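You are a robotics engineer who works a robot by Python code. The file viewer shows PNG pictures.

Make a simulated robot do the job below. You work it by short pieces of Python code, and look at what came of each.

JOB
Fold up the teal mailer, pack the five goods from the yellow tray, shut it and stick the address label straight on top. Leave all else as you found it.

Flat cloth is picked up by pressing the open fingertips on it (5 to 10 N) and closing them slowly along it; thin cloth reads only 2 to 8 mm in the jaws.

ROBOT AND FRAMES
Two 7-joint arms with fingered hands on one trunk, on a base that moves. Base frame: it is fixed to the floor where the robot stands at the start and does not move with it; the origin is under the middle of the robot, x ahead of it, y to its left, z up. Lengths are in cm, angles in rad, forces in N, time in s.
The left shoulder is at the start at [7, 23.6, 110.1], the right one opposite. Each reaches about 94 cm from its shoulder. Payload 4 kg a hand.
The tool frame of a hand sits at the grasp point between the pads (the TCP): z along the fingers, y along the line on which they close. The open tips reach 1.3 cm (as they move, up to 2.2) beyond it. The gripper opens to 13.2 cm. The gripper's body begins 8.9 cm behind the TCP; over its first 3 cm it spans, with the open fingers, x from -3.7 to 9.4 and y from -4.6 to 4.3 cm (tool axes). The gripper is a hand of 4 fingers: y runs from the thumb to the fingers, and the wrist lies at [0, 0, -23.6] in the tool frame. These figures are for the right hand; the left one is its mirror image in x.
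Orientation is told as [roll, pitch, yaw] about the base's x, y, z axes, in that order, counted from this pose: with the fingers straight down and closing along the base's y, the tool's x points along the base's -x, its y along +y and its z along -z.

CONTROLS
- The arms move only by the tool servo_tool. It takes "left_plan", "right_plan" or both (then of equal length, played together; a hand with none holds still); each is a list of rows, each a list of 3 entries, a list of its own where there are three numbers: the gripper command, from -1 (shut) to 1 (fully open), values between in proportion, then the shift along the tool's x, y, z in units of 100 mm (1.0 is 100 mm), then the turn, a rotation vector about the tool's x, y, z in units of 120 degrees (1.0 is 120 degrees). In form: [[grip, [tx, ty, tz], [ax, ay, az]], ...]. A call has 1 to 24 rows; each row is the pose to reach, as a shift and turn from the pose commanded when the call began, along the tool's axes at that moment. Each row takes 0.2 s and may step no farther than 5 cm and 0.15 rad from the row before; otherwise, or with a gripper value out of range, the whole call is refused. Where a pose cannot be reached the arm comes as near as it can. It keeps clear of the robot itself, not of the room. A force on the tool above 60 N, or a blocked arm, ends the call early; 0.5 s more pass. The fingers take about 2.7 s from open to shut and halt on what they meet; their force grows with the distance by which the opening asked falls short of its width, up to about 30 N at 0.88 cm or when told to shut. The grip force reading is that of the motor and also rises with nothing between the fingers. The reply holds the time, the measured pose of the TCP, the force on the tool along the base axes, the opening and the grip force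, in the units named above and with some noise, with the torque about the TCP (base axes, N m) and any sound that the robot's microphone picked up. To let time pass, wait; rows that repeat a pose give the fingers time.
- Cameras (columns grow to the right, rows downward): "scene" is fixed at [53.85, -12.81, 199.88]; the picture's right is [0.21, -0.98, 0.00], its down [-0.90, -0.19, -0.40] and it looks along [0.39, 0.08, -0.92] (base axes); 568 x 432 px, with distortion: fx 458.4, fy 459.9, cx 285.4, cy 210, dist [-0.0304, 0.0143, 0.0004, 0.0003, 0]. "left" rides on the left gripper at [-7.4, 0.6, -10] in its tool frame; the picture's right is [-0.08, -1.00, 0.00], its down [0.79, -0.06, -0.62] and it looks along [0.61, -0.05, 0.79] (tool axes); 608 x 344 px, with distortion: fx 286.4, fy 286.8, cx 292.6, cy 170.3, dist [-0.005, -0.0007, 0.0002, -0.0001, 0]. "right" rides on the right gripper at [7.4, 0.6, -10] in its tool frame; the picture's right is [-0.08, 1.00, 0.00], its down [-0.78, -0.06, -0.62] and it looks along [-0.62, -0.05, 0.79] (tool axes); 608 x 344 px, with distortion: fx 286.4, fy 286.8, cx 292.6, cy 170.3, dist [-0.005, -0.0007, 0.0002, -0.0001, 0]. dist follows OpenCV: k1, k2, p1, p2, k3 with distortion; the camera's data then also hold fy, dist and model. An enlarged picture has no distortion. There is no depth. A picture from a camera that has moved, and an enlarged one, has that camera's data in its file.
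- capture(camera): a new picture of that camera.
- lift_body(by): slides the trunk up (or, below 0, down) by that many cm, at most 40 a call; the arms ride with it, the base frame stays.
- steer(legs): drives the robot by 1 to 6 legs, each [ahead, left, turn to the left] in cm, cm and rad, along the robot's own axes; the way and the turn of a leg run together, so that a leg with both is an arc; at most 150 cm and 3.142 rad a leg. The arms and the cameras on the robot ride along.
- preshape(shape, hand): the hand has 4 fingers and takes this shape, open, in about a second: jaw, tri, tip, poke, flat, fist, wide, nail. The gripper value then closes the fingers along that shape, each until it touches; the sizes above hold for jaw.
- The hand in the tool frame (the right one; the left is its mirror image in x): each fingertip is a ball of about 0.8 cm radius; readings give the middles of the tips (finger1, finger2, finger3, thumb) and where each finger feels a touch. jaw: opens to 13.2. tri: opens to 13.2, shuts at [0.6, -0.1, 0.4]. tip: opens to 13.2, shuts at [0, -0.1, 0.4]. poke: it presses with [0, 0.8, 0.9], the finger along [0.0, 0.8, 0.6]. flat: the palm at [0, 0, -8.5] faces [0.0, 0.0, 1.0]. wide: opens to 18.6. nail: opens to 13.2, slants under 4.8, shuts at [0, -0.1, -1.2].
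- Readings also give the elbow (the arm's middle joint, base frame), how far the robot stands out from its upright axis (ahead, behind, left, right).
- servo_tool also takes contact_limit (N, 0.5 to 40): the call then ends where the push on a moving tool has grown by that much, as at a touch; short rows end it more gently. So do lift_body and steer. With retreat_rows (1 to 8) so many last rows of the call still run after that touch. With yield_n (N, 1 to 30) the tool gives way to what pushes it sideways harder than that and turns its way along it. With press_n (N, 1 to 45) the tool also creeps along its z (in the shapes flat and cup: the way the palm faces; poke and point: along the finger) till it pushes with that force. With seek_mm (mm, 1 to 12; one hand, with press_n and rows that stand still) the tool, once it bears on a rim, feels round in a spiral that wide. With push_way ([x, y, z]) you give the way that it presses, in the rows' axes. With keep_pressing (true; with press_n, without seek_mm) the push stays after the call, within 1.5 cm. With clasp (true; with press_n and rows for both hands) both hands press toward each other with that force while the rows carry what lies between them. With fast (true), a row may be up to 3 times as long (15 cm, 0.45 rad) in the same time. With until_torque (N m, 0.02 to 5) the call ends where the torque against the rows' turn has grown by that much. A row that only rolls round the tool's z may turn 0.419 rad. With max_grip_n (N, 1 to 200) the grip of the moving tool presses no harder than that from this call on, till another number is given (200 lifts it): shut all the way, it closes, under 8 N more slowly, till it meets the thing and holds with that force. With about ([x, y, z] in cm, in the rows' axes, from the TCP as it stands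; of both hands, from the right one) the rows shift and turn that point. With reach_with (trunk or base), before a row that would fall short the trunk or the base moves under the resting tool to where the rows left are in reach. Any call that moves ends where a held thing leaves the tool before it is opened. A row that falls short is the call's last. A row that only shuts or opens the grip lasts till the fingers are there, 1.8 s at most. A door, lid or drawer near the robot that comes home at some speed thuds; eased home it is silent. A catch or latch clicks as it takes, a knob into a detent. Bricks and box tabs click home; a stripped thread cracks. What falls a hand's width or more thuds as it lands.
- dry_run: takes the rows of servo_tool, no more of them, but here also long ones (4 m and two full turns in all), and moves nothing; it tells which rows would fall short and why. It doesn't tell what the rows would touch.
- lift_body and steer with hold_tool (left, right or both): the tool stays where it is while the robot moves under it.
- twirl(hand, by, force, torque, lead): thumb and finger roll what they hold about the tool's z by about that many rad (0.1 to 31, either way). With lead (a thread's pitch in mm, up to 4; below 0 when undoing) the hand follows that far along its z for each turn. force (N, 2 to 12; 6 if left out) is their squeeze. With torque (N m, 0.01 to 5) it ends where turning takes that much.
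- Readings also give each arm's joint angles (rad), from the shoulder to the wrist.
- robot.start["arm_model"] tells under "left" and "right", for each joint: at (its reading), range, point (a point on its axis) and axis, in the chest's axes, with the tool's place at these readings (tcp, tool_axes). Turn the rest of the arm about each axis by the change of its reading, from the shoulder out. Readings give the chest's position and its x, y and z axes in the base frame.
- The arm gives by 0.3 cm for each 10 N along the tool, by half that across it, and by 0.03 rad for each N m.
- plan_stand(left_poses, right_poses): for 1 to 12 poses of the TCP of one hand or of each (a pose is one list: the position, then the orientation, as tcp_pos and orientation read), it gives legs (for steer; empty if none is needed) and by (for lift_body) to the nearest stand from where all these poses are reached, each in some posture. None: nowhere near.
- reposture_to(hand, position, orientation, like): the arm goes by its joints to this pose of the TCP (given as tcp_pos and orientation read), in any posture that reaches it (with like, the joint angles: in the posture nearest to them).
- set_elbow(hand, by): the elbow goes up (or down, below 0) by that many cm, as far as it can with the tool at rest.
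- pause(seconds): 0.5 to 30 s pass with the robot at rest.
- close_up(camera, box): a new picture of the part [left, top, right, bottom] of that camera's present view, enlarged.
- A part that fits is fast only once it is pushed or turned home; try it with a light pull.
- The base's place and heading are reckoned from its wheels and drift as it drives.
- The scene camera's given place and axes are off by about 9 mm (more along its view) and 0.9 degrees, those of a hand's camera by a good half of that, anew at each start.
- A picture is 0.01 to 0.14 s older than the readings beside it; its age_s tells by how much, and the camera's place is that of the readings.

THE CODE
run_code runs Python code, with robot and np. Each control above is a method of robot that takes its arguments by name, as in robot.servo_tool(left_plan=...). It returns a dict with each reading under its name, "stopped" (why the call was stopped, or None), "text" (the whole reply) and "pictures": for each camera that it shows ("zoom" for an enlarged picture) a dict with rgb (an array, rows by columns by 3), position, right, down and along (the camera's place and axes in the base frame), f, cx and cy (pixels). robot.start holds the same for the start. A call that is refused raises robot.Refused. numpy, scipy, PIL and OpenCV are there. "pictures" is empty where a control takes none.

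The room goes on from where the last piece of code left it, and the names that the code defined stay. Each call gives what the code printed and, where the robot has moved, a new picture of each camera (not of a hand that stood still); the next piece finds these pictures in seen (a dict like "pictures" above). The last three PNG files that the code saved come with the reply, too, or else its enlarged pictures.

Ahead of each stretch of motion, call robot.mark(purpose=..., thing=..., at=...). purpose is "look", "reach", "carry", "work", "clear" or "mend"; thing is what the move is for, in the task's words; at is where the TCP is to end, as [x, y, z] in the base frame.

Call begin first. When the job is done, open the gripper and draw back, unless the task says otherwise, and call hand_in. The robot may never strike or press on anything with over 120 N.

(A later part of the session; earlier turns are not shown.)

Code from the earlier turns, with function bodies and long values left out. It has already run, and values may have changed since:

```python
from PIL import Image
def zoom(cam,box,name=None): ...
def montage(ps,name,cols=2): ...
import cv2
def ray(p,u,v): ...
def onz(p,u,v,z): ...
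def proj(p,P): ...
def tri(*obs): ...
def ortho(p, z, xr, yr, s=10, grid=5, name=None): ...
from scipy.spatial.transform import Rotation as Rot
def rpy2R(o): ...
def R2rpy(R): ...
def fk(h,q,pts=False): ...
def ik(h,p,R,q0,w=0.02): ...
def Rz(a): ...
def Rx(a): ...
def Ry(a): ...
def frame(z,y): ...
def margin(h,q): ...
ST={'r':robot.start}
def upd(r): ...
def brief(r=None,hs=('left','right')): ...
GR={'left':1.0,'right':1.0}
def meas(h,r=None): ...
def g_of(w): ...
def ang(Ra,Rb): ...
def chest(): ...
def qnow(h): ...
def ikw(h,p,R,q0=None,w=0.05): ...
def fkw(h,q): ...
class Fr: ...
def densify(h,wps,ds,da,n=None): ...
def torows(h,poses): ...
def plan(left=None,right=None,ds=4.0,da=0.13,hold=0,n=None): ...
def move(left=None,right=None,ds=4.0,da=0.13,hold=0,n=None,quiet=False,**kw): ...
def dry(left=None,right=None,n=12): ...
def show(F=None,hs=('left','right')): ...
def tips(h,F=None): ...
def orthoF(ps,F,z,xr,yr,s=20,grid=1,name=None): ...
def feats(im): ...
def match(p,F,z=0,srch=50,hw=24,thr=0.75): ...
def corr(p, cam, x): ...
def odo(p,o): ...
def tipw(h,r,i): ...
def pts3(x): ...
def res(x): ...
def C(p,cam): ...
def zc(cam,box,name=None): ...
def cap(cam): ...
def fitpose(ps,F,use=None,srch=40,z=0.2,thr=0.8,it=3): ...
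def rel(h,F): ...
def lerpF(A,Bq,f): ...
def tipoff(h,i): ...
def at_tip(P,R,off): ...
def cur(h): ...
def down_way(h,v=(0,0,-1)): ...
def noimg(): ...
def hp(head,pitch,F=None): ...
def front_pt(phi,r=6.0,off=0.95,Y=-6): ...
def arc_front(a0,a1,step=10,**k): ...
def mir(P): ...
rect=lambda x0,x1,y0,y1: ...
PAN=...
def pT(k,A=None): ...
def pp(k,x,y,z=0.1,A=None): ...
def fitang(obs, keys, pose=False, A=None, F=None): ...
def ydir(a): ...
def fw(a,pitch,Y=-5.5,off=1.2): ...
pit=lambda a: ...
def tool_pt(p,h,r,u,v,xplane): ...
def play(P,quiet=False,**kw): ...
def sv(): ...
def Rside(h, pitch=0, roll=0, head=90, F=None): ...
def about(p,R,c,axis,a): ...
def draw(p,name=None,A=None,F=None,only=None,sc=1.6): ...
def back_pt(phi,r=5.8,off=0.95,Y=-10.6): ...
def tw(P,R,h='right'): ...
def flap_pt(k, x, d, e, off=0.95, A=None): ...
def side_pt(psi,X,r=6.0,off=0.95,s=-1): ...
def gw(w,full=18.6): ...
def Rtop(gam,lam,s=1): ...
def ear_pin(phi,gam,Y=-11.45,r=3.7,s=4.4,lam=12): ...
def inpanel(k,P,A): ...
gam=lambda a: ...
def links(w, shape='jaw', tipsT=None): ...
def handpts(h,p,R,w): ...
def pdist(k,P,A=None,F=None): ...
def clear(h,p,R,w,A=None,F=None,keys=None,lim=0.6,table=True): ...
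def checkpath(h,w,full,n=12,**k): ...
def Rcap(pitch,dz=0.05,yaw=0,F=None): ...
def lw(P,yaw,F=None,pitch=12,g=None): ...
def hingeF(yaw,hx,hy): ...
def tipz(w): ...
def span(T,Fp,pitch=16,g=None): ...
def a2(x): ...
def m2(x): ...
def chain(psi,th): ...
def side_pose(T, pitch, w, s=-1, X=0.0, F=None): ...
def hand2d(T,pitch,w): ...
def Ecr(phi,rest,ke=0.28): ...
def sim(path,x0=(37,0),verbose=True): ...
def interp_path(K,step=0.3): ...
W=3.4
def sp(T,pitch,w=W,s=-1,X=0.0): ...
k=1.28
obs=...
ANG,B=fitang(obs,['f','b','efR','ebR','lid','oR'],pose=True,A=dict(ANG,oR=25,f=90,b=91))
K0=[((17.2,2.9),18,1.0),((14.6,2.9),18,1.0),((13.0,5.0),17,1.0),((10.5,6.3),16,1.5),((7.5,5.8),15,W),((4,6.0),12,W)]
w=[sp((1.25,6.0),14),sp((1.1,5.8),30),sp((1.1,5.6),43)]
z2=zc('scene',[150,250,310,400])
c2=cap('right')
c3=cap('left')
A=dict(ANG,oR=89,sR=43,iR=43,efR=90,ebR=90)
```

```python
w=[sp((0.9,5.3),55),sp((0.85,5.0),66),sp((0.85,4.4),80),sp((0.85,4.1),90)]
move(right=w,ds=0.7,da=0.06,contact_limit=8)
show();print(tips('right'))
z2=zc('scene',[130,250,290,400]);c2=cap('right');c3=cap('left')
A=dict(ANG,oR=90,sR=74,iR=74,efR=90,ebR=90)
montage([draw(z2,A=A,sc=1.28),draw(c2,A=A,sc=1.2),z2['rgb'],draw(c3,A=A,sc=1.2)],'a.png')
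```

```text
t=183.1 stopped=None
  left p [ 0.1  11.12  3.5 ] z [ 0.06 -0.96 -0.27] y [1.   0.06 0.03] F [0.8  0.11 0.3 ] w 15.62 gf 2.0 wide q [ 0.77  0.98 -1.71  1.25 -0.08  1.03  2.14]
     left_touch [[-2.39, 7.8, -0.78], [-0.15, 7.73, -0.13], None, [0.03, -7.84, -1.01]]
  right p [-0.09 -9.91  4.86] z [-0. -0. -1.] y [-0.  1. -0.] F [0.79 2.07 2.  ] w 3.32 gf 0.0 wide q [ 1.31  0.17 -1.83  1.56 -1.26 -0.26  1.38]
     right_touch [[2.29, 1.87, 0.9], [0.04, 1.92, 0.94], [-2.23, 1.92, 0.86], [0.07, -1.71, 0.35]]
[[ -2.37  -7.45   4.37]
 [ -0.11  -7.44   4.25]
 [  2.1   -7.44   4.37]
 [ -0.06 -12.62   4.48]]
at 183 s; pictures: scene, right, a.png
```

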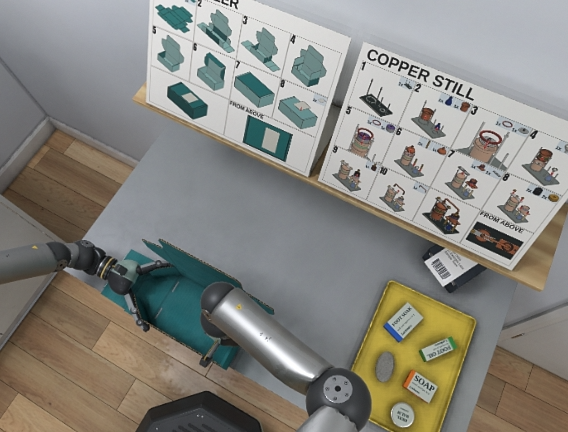

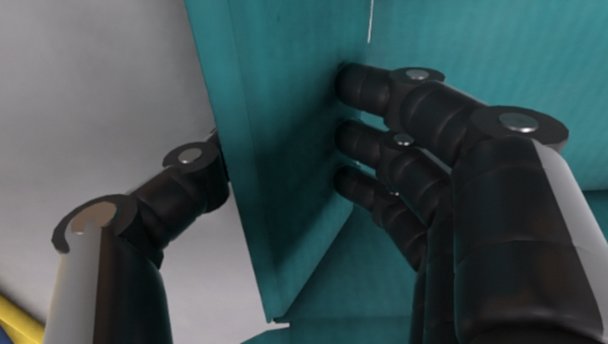

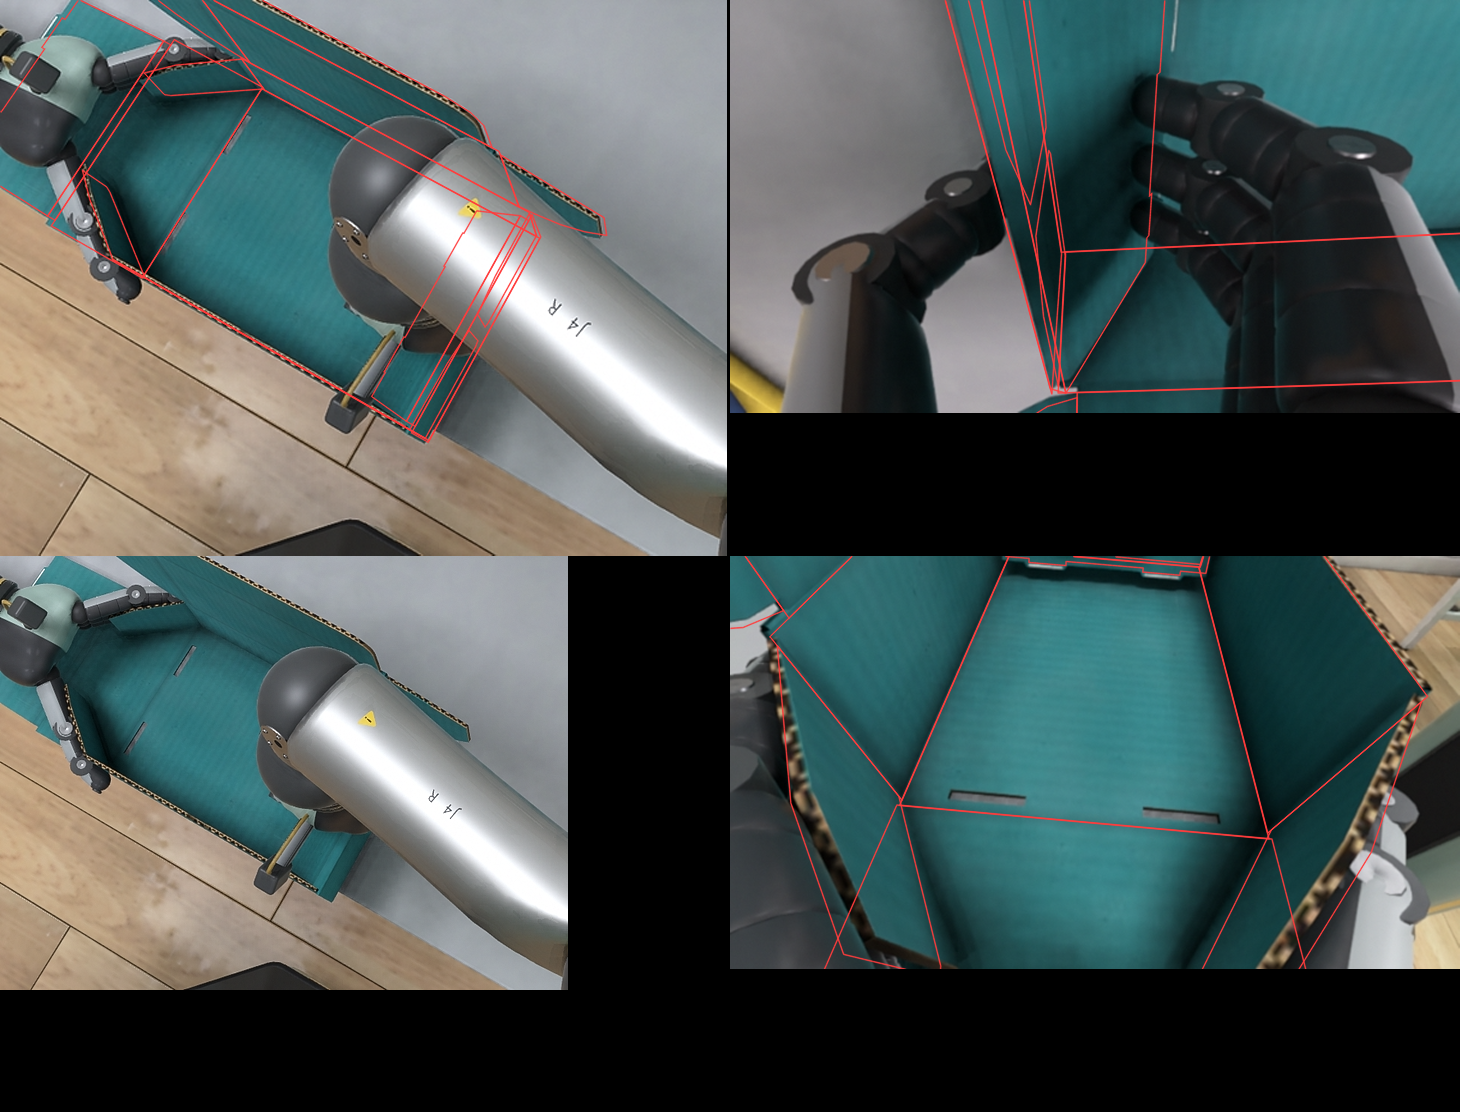

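```python
p0,R0=cur('right')
pe=B.p(0,-11.3,4.5)
P=plan(right=[(pe,R0,-1)],n=5,hold=4)
r=play(P,max_grip_n=20)
show();print(tips('right'));print([ (k,r[k]) for k in r if 'sound' in k or 'mic' in k]);print(r['text'][:300])
z2=zc('left',[220,0,420,113]);c2=cap('right');c3=cap('left')
A=dict(ANG,oR=90,sR=90,iR=90,efR=90,ebR=90)
montage([z2['rgb'],draw(c2,A=A,sc=1.0)],'a.png')
```

```text
t=185.4 stopped=None
  left p [ 0.1  11.15  3.5 ] z [ 0.06 -0.96 -0.27] y [1.   0.06 0.03] F [-0.69  0.64 -0.5 ] w 15.56 gf 0.8 wide q [ 0.77  0.97 -1.71  1.25 -0.08  1.04  2.14]
     left_touch [[-2.35, 7.97, -0.11], None, None, [-0.03, -8.1, -0.21]]
  right p [  0.07 -11.4    4.4 ] z [-0.   -0.01 -1.  ] y [-0.  1. -0.] F [-1.72 -0.15  1.7 ] w 2.19 gf 20.4 wide q [ 1.3   0.2  -1.84  1.58 -1.25 -0.27  1.36]
     right_touch [[2.33, 1.07, 0.75], [-0.06, 1.18, 0.61], [-2.29, 1.15, 0.6], [-0.01, -1.13, 0.23]]
[[ -2.24  -9.72   3.89]
 [  0.1   -9.71   3.97]
 [  2.38  -9.73   3.92]
 [  0.04 -13.2    4.24]]
[]
clock: 185.4
left_tcp_pos: [71.51, 25.21, 83.5]
left_orientation: [0.114, -1.292, -1.883]
left_force: [-0.5, 0.8, -0.5]
left_mean force: [0.14, -0.05, -0.17]
left_torque: [0.03, 0.0, 0.04]
left_grip_width: 15.56
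left_gripper_force: 0.8
left_shape: wide
left_fingertips: [[-2.28, 8.72, -0.16], [0.02,
at 185 s; pictures: scene, right, a.png
```

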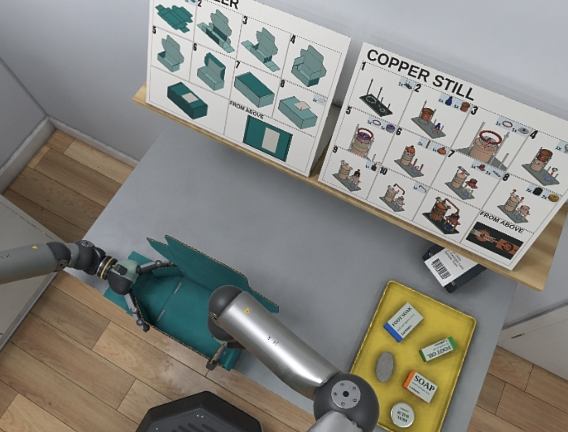

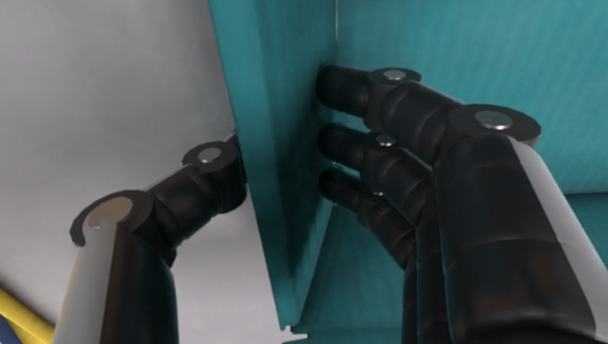

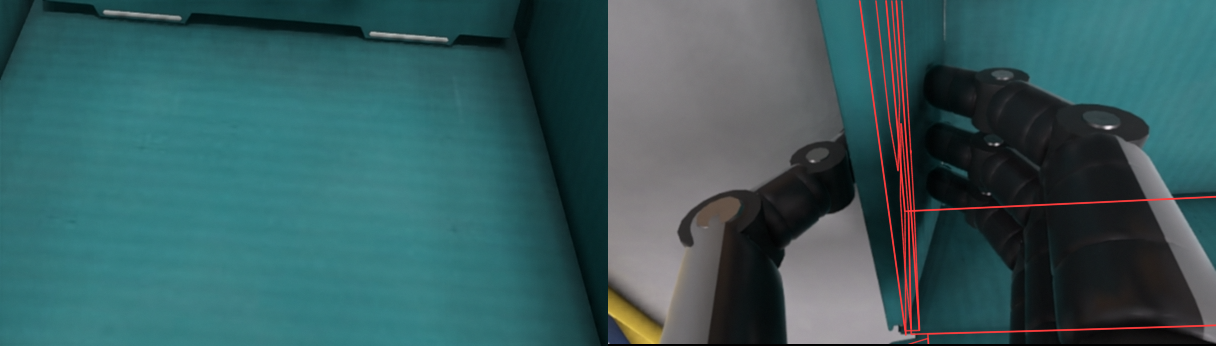

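```python
upd(robot.pause(seconds=0.5));show()
za=zc('right',[170,180,420,344]);zb=zc('right',[190,0,420,150]);zl_=zc('left',[220,0,420,60]);zs=zc('scene',[205,335,255,380])
A=dict(ANG,oR=84,sR=80,iR=80,efR=88,ebR=88)
on=['oR','sR','iR','b','f','base']
montage([draw(za,A=A,sc=1.2,only=on),draw(zb,A=A,sc=1.2,only=on),draw(zl_,A=A,sc=1.2,only=on),draw(zs,A=A,sc=1.0,only=on)],'a.png')
montage([za,zb,zl_,zs],'b.png')
```

```text
t=185.9 stopped=None
  left p [ 0.1  11.15  3.5 ] z [ 0.06 -0.96 -0.27] y [1.   0.06 0.03] F [ 0.47 -0.6  -0.1 ] w 15.56 gf 0.5 wide q [ 0.77  0.97 -1.71  1.25 -0.08  1.04  2.14]
     left_touch [[-2.41, 7.95, -0.15], None, None, [0.04, -8.02, -0.2]]
  right p [  0.07 -11.4    4.41] z [-0.   -0.01 -1.  ] y [-0.  1. -0.] F [-0.75 -1.86  1.7 ] w 2.11 gf 20.0 wide q [ 1.3   0.2  -1.84  1.58 -1.25 -0.27  1.36]
     right_touch [[2.32, 1.08, 0.72], [-0.02, 1.11, 0.67], [-2.29, 1.11, 0.68], [-0.04, -1.09, 0.19]]
at 186 s; pictures: scene, a.png, b.png
```

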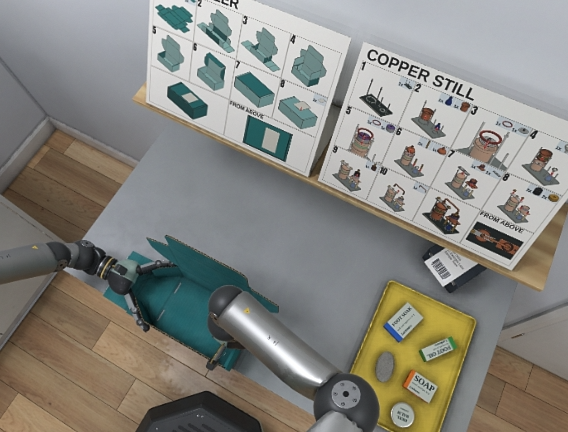

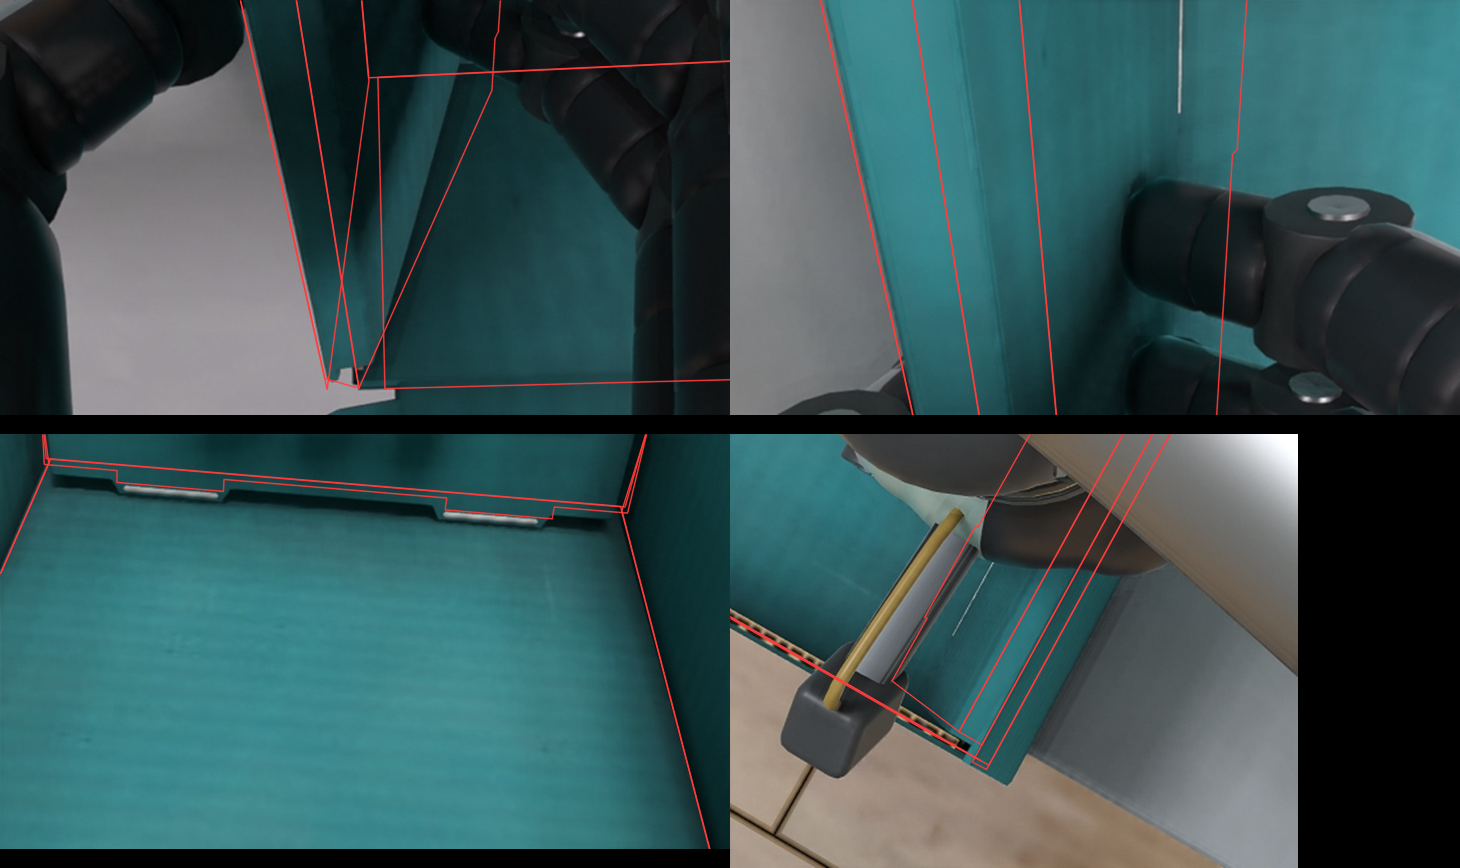

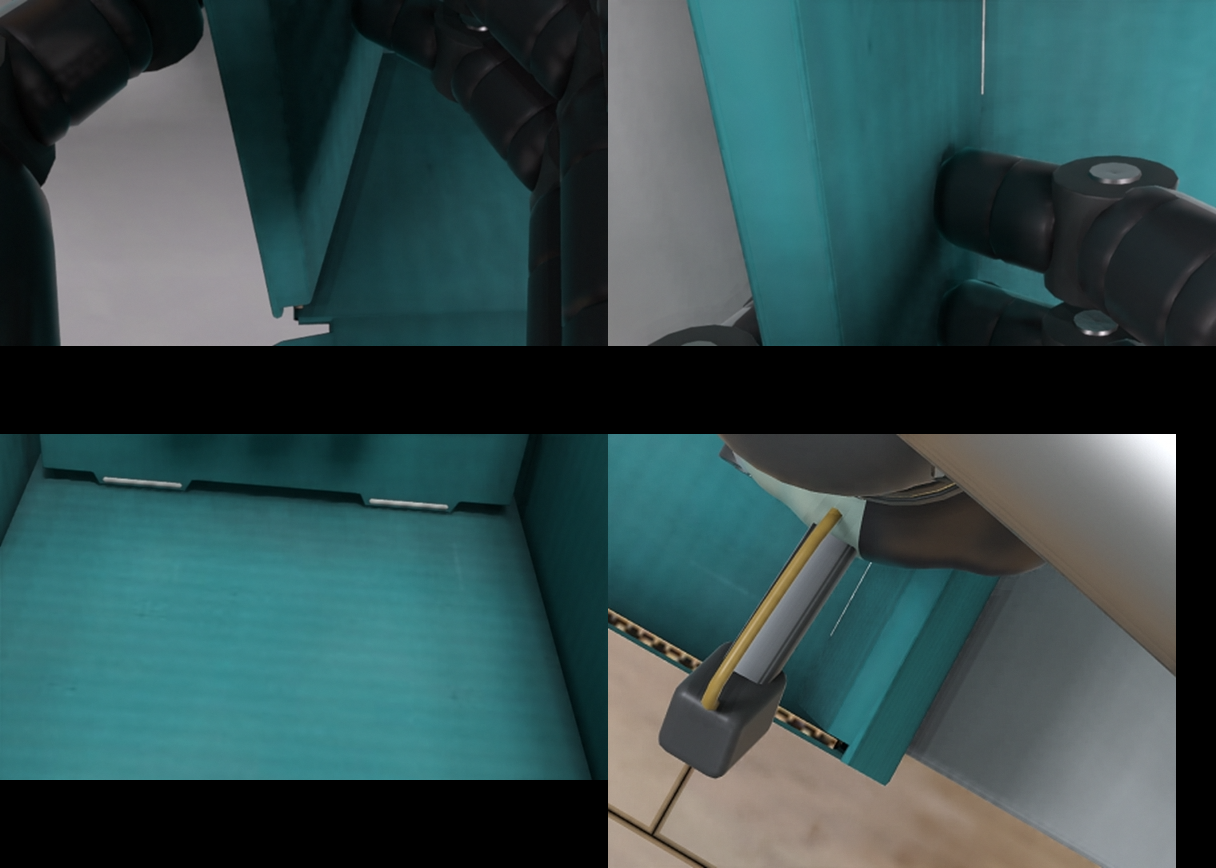

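```python
def tb(*o): X,e=tri(*o);return B.inv(X).round(2),np.round(e,2)
print('tab in',tb((zb,375,94),(zl_,370,67)))
print('tab out',tb((zs,224,201),(zl_,448,74)))
print('inner bottom rear',tb((za,385,53),(zl_,43,33)))
def onB(p,u,v,axis,val):
    o,d=ray(p,u,v);o=B.inv(o);d=d@B.R;return (o+d*(val-o[axis])/d[axis]).round(2)
print('outer top rear',onB(za,277,317,0,7.8),'spine inner rear',onB(za,311,303,0,7.35),'back wall top corner',onB(za,299,322,0,7.7), onB(za,299,322,2,7.9))
print('outer top front',onB(zs,240,330,2,7.95),'base corner',onB(zs,278,350,2,0.0),'spine inner',onB(zs,221,295,2,7.9),'front wall end',onB(zs,238,312,2,7.84))
print('spine edges',onB(zb,78,0,2,7.95),onB(zb,155,345,2,7.95),onB(zb,194,0,2,7.9),onB(zb,232,345,2,7.9))
noimg()
```

```text
tab in (array([-2.97, -9.38,  0.54]), array([0.17, 0.17]))
tab out (array([-5.25, -9.38,  0.57]), array([0.08, 0.08]))
inner bottom rear (array([ 6.97, -9.31,  0.69]), array([0.16, 0.16]))
outer top rear [  7.8  -12.47   7.78] spine inner rear [  7.35 -11.68   7.7 ] back wall top corner [  7.7  -11.96   7.94] [  7.8  -11.97   7.9 ]
outer top front [ -7.88 -12.56   7.95] base corner [ -7.86 -12.43   0.  ] spine inner [ -7.4  -11.72   7.9 ] front wall end [ -7.54 -12.28   7.84]
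spine edges [ -5.84 -12.54   7.95] [ -2.62 -12.53   7.95] [ -5.77 -11.65   7.9 ] [ -2.53 -11.71   7.9 ]
at 186 s; pictures: x.png
```

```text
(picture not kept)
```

```python
import inspect
pl=cap('left');pr=cap('right');ps=cap('scene')
Image.fromarray(cv2.resize(pl['rgb'],None,fx=2,fy=2,interpolation=cv2.INTER_CUBIC)).save('a.png')
Image.fromarray(cv2.resize(pr['rgb'],None,fx=2,fy=2,interpolation=cv2.INTER_CUBIC)).save('b.png')
Image.fromarray(cv2.resize(ps['rgb'],None,fx=2,fy=2,interpolation=cv2.INTER_CUBIC)).save('c.png')
print(ANG);print({k:v[:3] for k,v in PAN.items()})
print(tips('right'),tips('left'))
```

```text
{'base': 0.0, 'f': np.float64(89.7859294440677), 'b': np.float64(88.73158255496959), 'lid': np.float64(0.47246526733376015), 'tuck': 0.0, 'efL': 34, 'ebL': 32, 'dL': 0.0, 'oL': 0.0, 'sL': 0.0, 'iL': 0.0, 'efR': np.float64(85.17102122995755), 'ebR': np.float64(83.31175559538696), 'dR': 0.0, 'oR': np.float64(26.058094428030625), 'sR': 0.0, 'iR': 0.0}
{'base': (None, None, None), 'f': ('base', (-7.68, 0), (0, 1, 0)), 'b': ('base', (7.68, 0), (0, -1, 0)), 'lid': ('b', (15.5, 0), (0, -1, 0)), 'tuck': ('lid', (30.6, 0), (0, -1, 0)), 'efL': ('f', (0, 11.5), (1, 0, 0)), 'ebL': ('b', (0, 11.5), (1, 0, 0)), 'dL': ('lid', (0, 10.72), (1, 0, 0)), 'oL': ('base', (0, 11.75), (1, 0, 0)), 'sL': ('oL', (0, 19.62), (1, 0, 0)), 'iL': ('sL', (0, 20.27), (1, 0, 0)), 'efR': ('f', (0, -11.5), (-1, 0, 0)), 'ebR': ('b', (0, -11.5), (-1, 0, 0)), 'dR': ('lid', (0, -10.72), (-1, 0, 0)), 'oR': ('base', (0, -11.75), (-1, 0, 0)), 'sR': ('oR', (0, -19.62), (-1, 0, 0)), 'iR': ('sR', (0, -20.27), (-1, 0, 0))}
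[[ -2.24  -9.72   3.9 ]
 [  0.1   -9.71   3.98]
 [  2.38  -9.73   3.93]
 [  0.04 -13.2    4.25]] [[ 8.76 11.18  6.01]
 [ 8.46 11.85  3.8 ]
 [ 8.43 12.35  1.56]
 [-8.74 10.97  3.34]]
at 186 s; pictures: a.png, b.png, c.png
```

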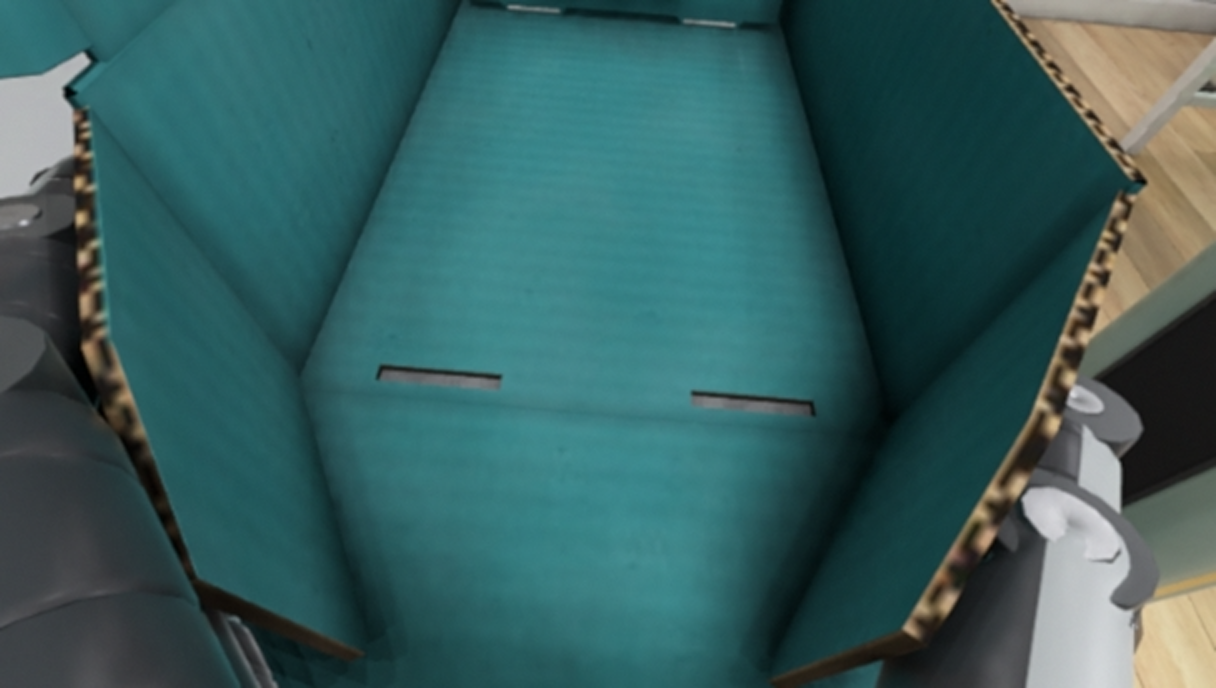

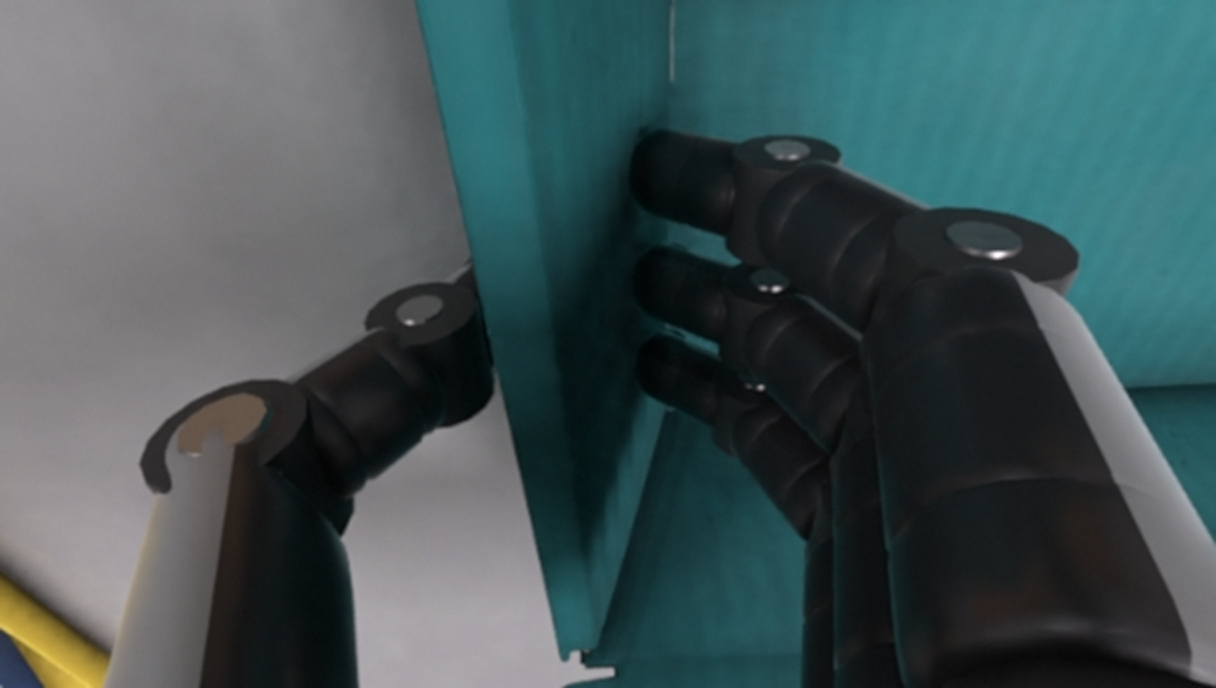

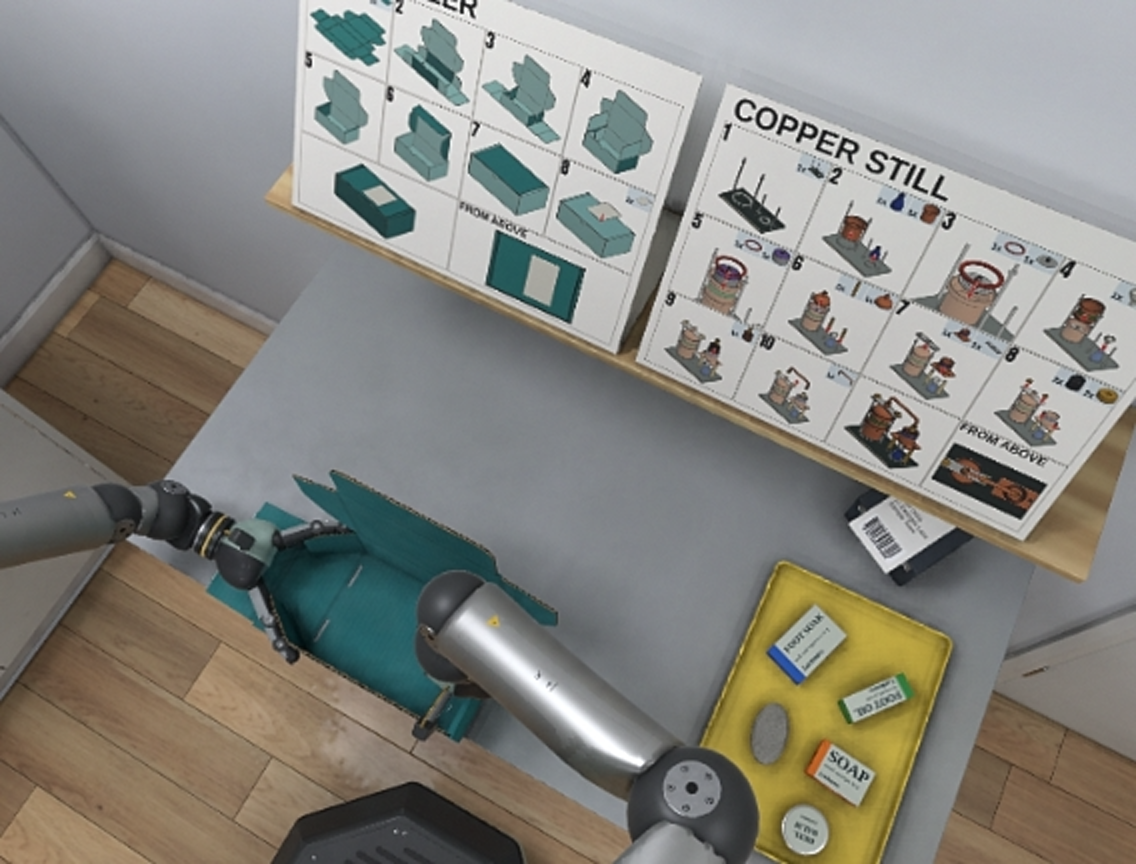

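```python
z1=zc('left',[220,0,400,45],'a.png');z2=zc('right',[250,270,370,344],'b.png');z3=zc('right',[300,0,380,220],'c.png')
print(z1['rgb'].shape,z2['rgb'].shape,z3['rgb'].shape)
print({k:v[3] for k,v in PAN.items() if k in('efR','ebR','oR','sR','iR','f','b','lid','dR','tuck')})
```

```text
(346, 608, 3) (346, 608, 3) (346, 608, 3)
{'f': [(-15.42, -11.5), (-7.68, -11.5), (-7.68, 11.5), (-15.42, 11.5)], 'b': [(7.68, -11.5), (15.5, -11.5), (15.5, 11.5), (7.68, 11.5)], 'lid': [(15.5, -10.72), (30.6, -10.72), (30.6, 10.72), (15.5, 10.72)], 'tuck': [(30.6, -10.25), (35.6, -10.25), (37.2, -9.6), (37.9, -8), (37.9, 8), (37.2, 9.6), (35.6, 10.25), (30.6, 10.25)], 'efR': [(-8.0, -11.5), (-8.0, -18.3), (-8.35, -18.68), (-13.7, -18.68), (-14.95, -16.15), (-15.25, -11.5)], 'ebR': [(8.0, -11.5), (8.0, -18.3), (8.35, -18.68), (13.7, -18.68), (14.95, -16.15), (15.25, -11.5)], 'dR': [(15.7, -10.72), (16.0, -11.9), (17.2, -14.0), (19.3, -15.9), (22.1, -17.6), (27.4, -17.6), (29.8, -10.72)], 'oR': [(-7.8, -11.75), (7.8, -11.75), (7.8, -19.62), (-7.8, -19.62)], 'sR': [(-7.35, -19.62), (7.35, -19.62), (7.35, -20.27), (-7.35, -20.27)], 'iR': [(-7.35, -20.27), (7.35, -20.27), (7.07, -27.82), (5.3, -27.82), (5.3, -28.07), (2.7, -28.07), (2.7, -27.82), (-2.7, -27.82), (-2.7, -28.07), (-5.3, -28.07), (-5.3, -27.82), (-7.07, -27.82)]}
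at 186 s; pictures: a.png, b.png, c.png
```

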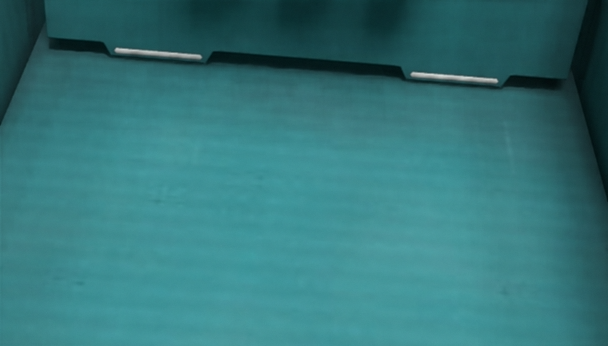

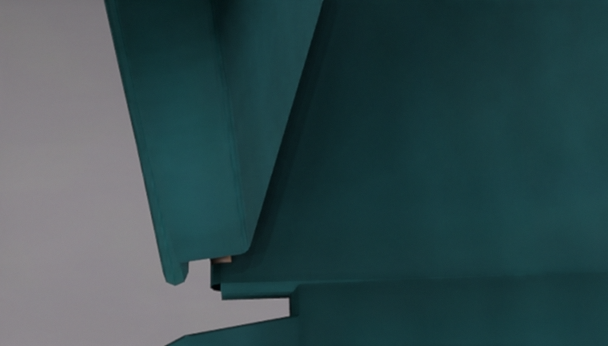

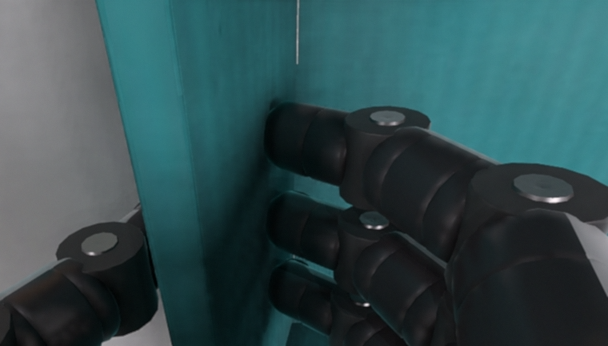

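```python
robot.mark(purpose='work',thing='teal mailer right inner wall',at=[float(x) for x in cur('right')[0]])
r=upd(robot.servo_tool(right_plan=[[-1,[0,0,0],[0,0,0]]]*4,max_grip_n=40))
print([l for l in r['text'].split('\n') if 'right' not in l and 'left' not in l]);show()
z1=zc('left',[220,0,400,45],'a.png')
```

```text
['clock: 187.2', 'robot x, y, heading: [22.94, 15.66, -0.263]', 'stands out: [54.3, 28.8, 57.7, 34.4]', 'chest position: [23.49, 16.27, 135.07]', 'chest axes: [[0.9658, -0.2591, -0.0034], [0.2591, 0.9658, -0.0015], [0.0037, 0.0005, 1.0]]']
t=187.2 stopped=None
  left p [ 0.12 11.41  3.49] z [ 0.07 -0.96 -0.27] y [1.   0.06 0.03] F [0.43 3.43 0.4 ] w 15.56 gf 0.8 wide q [ 0.77  0.98 -1.71  1.25 -0.08  1.04  2.14]
     left_touch [[-2.44, 8.18, -0.39], None, None, [0.02, -7.99, -0.47]]
  right p [  0.13 -11.49   4.3 ] z [-0.   -0.01 -1.  ] y [-0.    1.   -0.01] F [ 0.99 -2.53  0.3 ] w 1.5 gf 29.9 wide q [ 1.3   0.2  -1.84  1.58 -1.25 -0.27  1.36]
     right_touch [[2.33, 0.47, 0.31], [-0.04, 0.58, 0.33], [-2.3, 0.49, 0.33], [-0.01, -0.52, 0.09]]
at 187 s; pictures: scene, right, a.png
```

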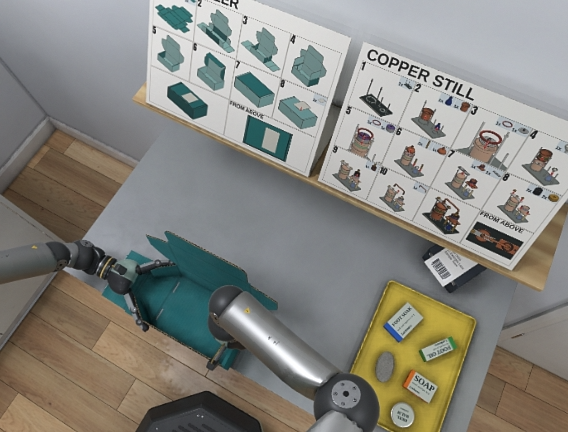

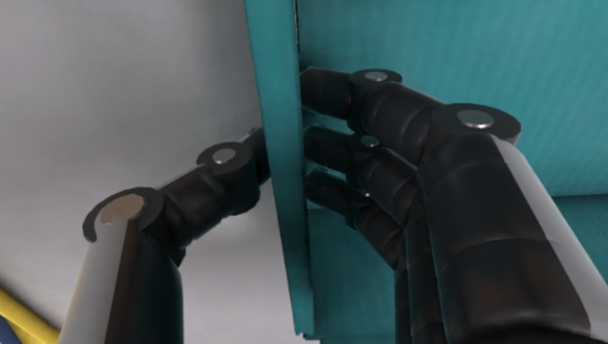

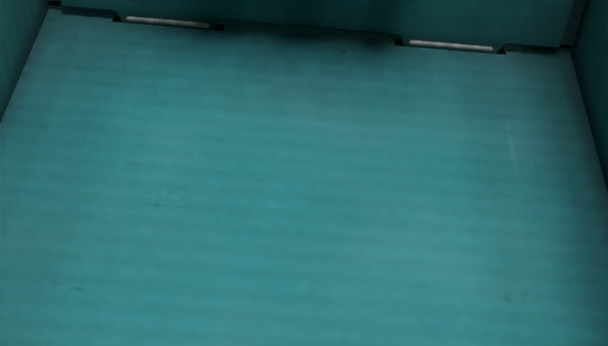

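```python
z1=zc('left',[235,0,335,30],'a.png');z2=zc('right',[250,290,350,344],'b.png');z3=zc('right',[240,0,360,70],'c.png')
r=robot.capture(camera='left');print(r['text'])
```

```text
taken
at 187 s; pictures: a.png, b.png, c.png
```

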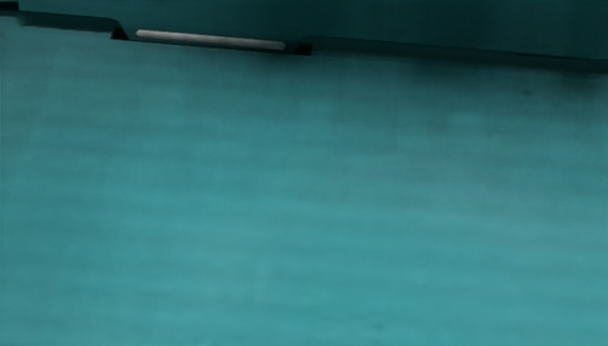

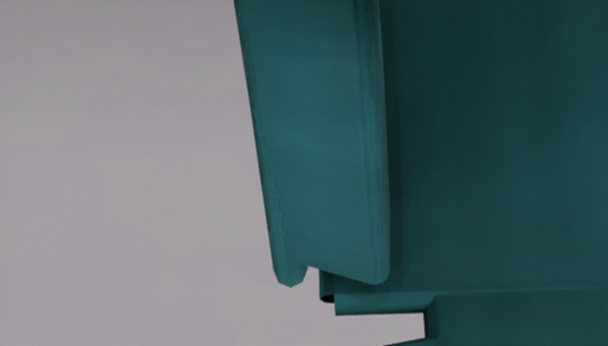

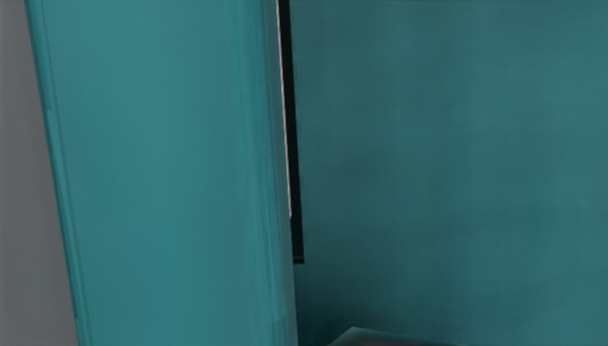

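```python
p,R=cur('right')[:2]
R2=R@Rot.from_rotvec([0.12,0,0]).as_matrix()
p2=p+np.array([0,0,-0.6])
robot.mark(purpose='work',thing='teal mailer right inner wall',at=[float(x) for x in p2])
r=move(right=[(p2,R2,-1)],n=4,hold=1,contact_limit=25)
print([l for l in r['text'].split('\n') if 'right_' not in l and 'left_' not in l]);show()
z1=zc('left',[220,0,400,45],'a.png');z2=zc('right',[250,290,350,344],'b.png')
```

```text
['clock: 188.4', "right joints allow a turn about the tool's z of: [1.571, -4.712]", 'trunk travel left (down, up): [-82.9, 11.1]', 'robot x, y, heading: [22.93, 15.66, -0.263]', 'stands out: [54.3, 28.8, 57.6, 30.4]', 'chest position: [23.24, 16.35, 135.24]', 'chest axes: [[0.9658, -0.2592, -0.0024], [0.2592, 0.9658, -0.0018], [0.0028, 0.0011, 1.0]]']
t=188.4 stopped=None
  left p [ 0.1  11.4   3.48] z [ 0.06 -0.96 -0.27] y [1.   0.06 0.03] F [0.15 2.94 0.5 ] w 15.56 gf 1.1 wide q [ 0.76  0.97 -1.71  1.24 -0.07  1.04  2.14]
     left_touch [[-2.3, 8.2, -0.39], None, None, [-0.01, -7.96, -0.55]]
  right p [  0.01 -11.48   4.09] z [-0.   -0.12 -0.99] y [-0.    0.99 -0.12] F [-1.49 -2.57 12.4 ] w 1.46 gf 29.9 wide q [ 1.38  0.07 -1.97  1.49 -1.27 -0.18  1.45]
     right_touch [[2.24, 0.45, 0.4], [0.04, 0.42, 0.31], [-2.36, 0.47, 0.24], [-0.02, -0.54, -0.06]]
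at 188 s; pictures: scene, right, a.png, b.png
```

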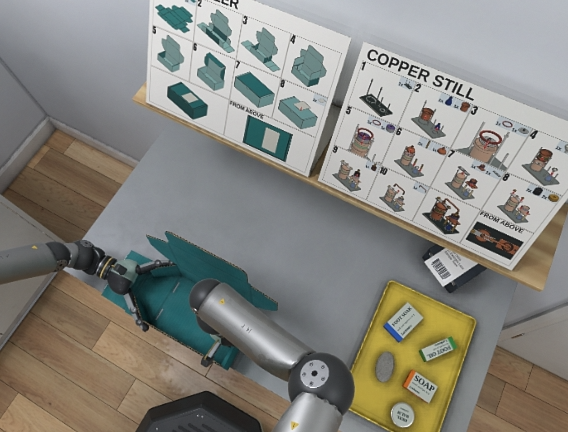

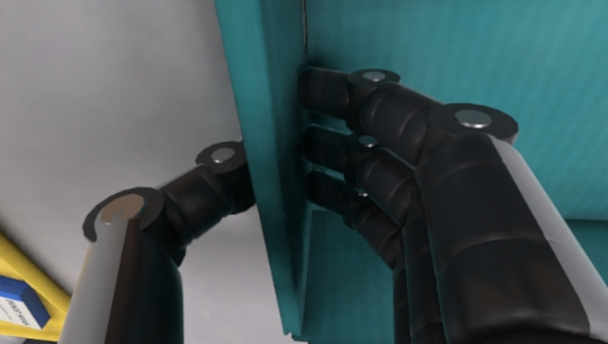

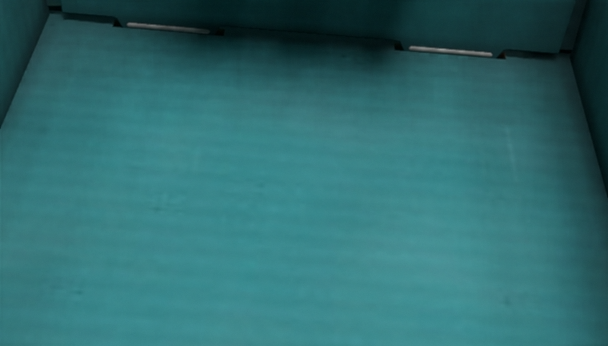

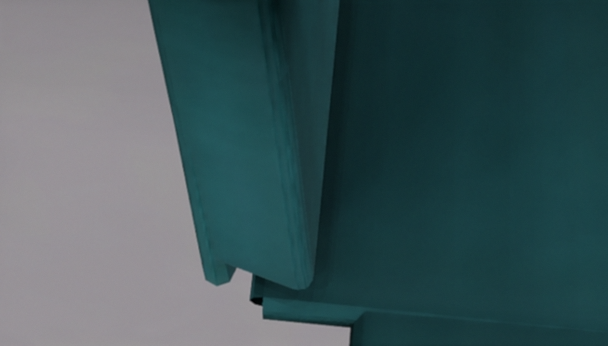

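```python
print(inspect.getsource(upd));print(list(ST.keys()));print(list(ST['r'].keys()))
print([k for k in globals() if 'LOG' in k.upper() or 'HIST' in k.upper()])
z1=zc('left',[245,0,295,20],'a.png');z2=zc('left',[330,0,380,28],'b.png');z3=zc('right',[270,0,340,70],'c.png')
```

```text
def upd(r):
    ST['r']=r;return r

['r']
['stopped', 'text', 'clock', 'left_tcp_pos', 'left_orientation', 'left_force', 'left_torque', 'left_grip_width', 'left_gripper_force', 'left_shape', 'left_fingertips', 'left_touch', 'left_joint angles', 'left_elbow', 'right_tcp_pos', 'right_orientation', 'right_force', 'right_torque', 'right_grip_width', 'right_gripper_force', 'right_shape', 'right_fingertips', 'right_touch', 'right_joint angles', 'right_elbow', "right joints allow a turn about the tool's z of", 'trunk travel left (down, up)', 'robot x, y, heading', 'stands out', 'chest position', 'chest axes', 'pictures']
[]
at 188 s; pictures: a.png, b.png, c.png
```

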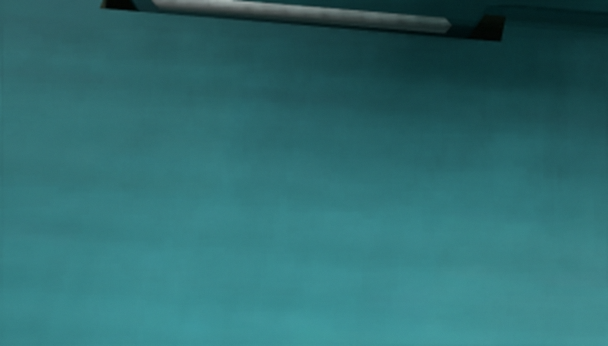

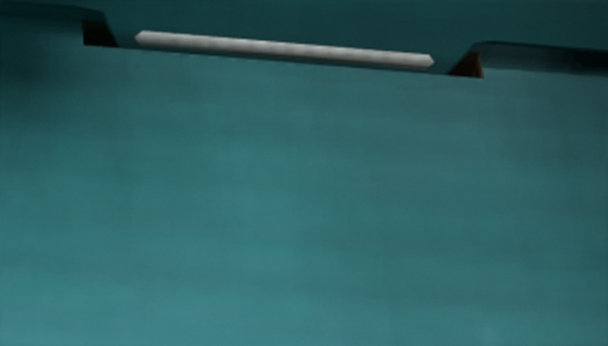

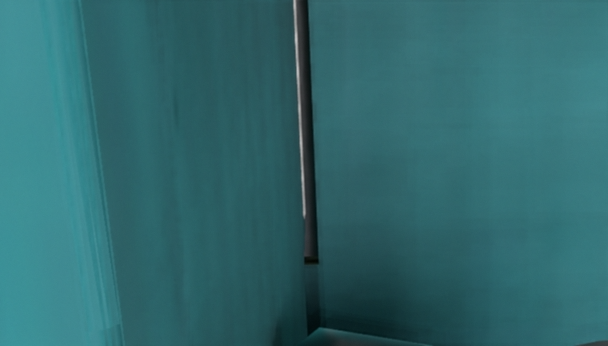

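```python
LOG=[]
KNOWN=('clock','left_','right_','trunk travel','robot x','stands out','chest ','left joints allow','right joints allow')
def upd(r):
    ST['r']=r;LOG.append(r['text'])
    for l in r['text'].split('\n'):
        if l.strip() and not l.startswith(KNOWN): print('  >>',l)
    return r
def play(P,quiet=False,**kw):
    n=len(next(iter(P.values())));k=int(np.ceil(n/24))
    tot=max(sum(ang(a[1],b[1]) for a,b in zip(P[h],P[h][1:])) for h in P);k=max(k,int(np.ceil(tot/2.7)))
    m=int(np.ceil(n/k))
    for i in range(0,n,m):
        r=upd(robot.servo_tool(**{h+'_plan':torows(h,P[h][i:i+m]) for h in P},**kw))
        for h in P:
            p,R,g=P[h][i:i+m][-1];pm,Rm=meas(h);GR[h]=g
            if not quiet and (np.linalg.norm(pm-p)>0.5 or ang(R,Rm)>0.04): print('  [%s off target by %.2f cm %.3f rad]'%(h,np.linalg.norm(pm-p),ang(R,Rm)))
        if r['stopped']: print('  STOP',r['stopped']);break
        if i+m<n and any(np.linalg.norm(meas(h)[0]-P[h][i:i+m][-1][0])>1.5 for h in P): print('  ABORT: off path');break
    return r
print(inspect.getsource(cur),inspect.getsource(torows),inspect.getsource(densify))
p,R=cur('right')[:2]
R2=R@Rot.from_rotvec([0.05,0,0]).as_matrix()
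p2=p+np.array([0,0,-0.5])
robot.mark(purpose='work',thing='teal mailer right inner wall',at=[float(x) for x in p2])
r=move(right=[(p2,R2,-1)],n=3,hold=1,contact_limit=16);show()
z2=zc('left',[330,0,380,28],'b.png');z1=zc('left',[220,0,400,45],'a.png')
```

```text
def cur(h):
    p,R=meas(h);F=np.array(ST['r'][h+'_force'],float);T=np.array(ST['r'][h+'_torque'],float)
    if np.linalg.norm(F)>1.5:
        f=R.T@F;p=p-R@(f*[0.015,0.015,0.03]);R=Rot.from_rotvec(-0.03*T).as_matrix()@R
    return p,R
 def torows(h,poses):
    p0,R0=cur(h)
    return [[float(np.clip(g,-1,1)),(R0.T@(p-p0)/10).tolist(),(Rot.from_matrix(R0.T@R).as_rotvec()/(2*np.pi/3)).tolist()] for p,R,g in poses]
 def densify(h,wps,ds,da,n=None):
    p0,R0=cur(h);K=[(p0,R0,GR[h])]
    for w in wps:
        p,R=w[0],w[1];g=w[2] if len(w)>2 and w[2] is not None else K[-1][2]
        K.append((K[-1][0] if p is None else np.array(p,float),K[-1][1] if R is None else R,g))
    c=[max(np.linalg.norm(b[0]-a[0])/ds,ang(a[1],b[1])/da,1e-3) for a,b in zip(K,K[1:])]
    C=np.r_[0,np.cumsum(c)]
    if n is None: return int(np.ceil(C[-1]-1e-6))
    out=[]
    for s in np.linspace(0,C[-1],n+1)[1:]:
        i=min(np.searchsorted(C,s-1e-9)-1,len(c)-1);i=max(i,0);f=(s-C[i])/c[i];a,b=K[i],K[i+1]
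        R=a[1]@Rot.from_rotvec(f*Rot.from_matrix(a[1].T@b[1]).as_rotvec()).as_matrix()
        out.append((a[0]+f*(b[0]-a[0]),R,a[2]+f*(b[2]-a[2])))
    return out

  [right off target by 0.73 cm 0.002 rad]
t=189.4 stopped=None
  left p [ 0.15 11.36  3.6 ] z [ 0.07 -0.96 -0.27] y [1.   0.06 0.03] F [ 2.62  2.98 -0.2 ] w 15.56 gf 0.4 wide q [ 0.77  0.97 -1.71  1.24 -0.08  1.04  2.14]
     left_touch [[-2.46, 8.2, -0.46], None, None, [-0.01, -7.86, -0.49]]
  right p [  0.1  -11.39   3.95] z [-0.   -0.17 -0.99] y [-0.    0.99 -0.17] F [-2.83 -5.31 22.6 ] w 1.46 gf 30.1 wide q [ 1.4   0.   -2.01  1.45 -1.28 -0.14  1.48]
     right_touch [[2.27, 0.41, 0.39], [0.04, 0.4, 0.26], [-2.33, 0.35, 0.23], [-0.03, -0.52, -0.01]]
at 189 s; pictures: scene, b.png, a.png
```

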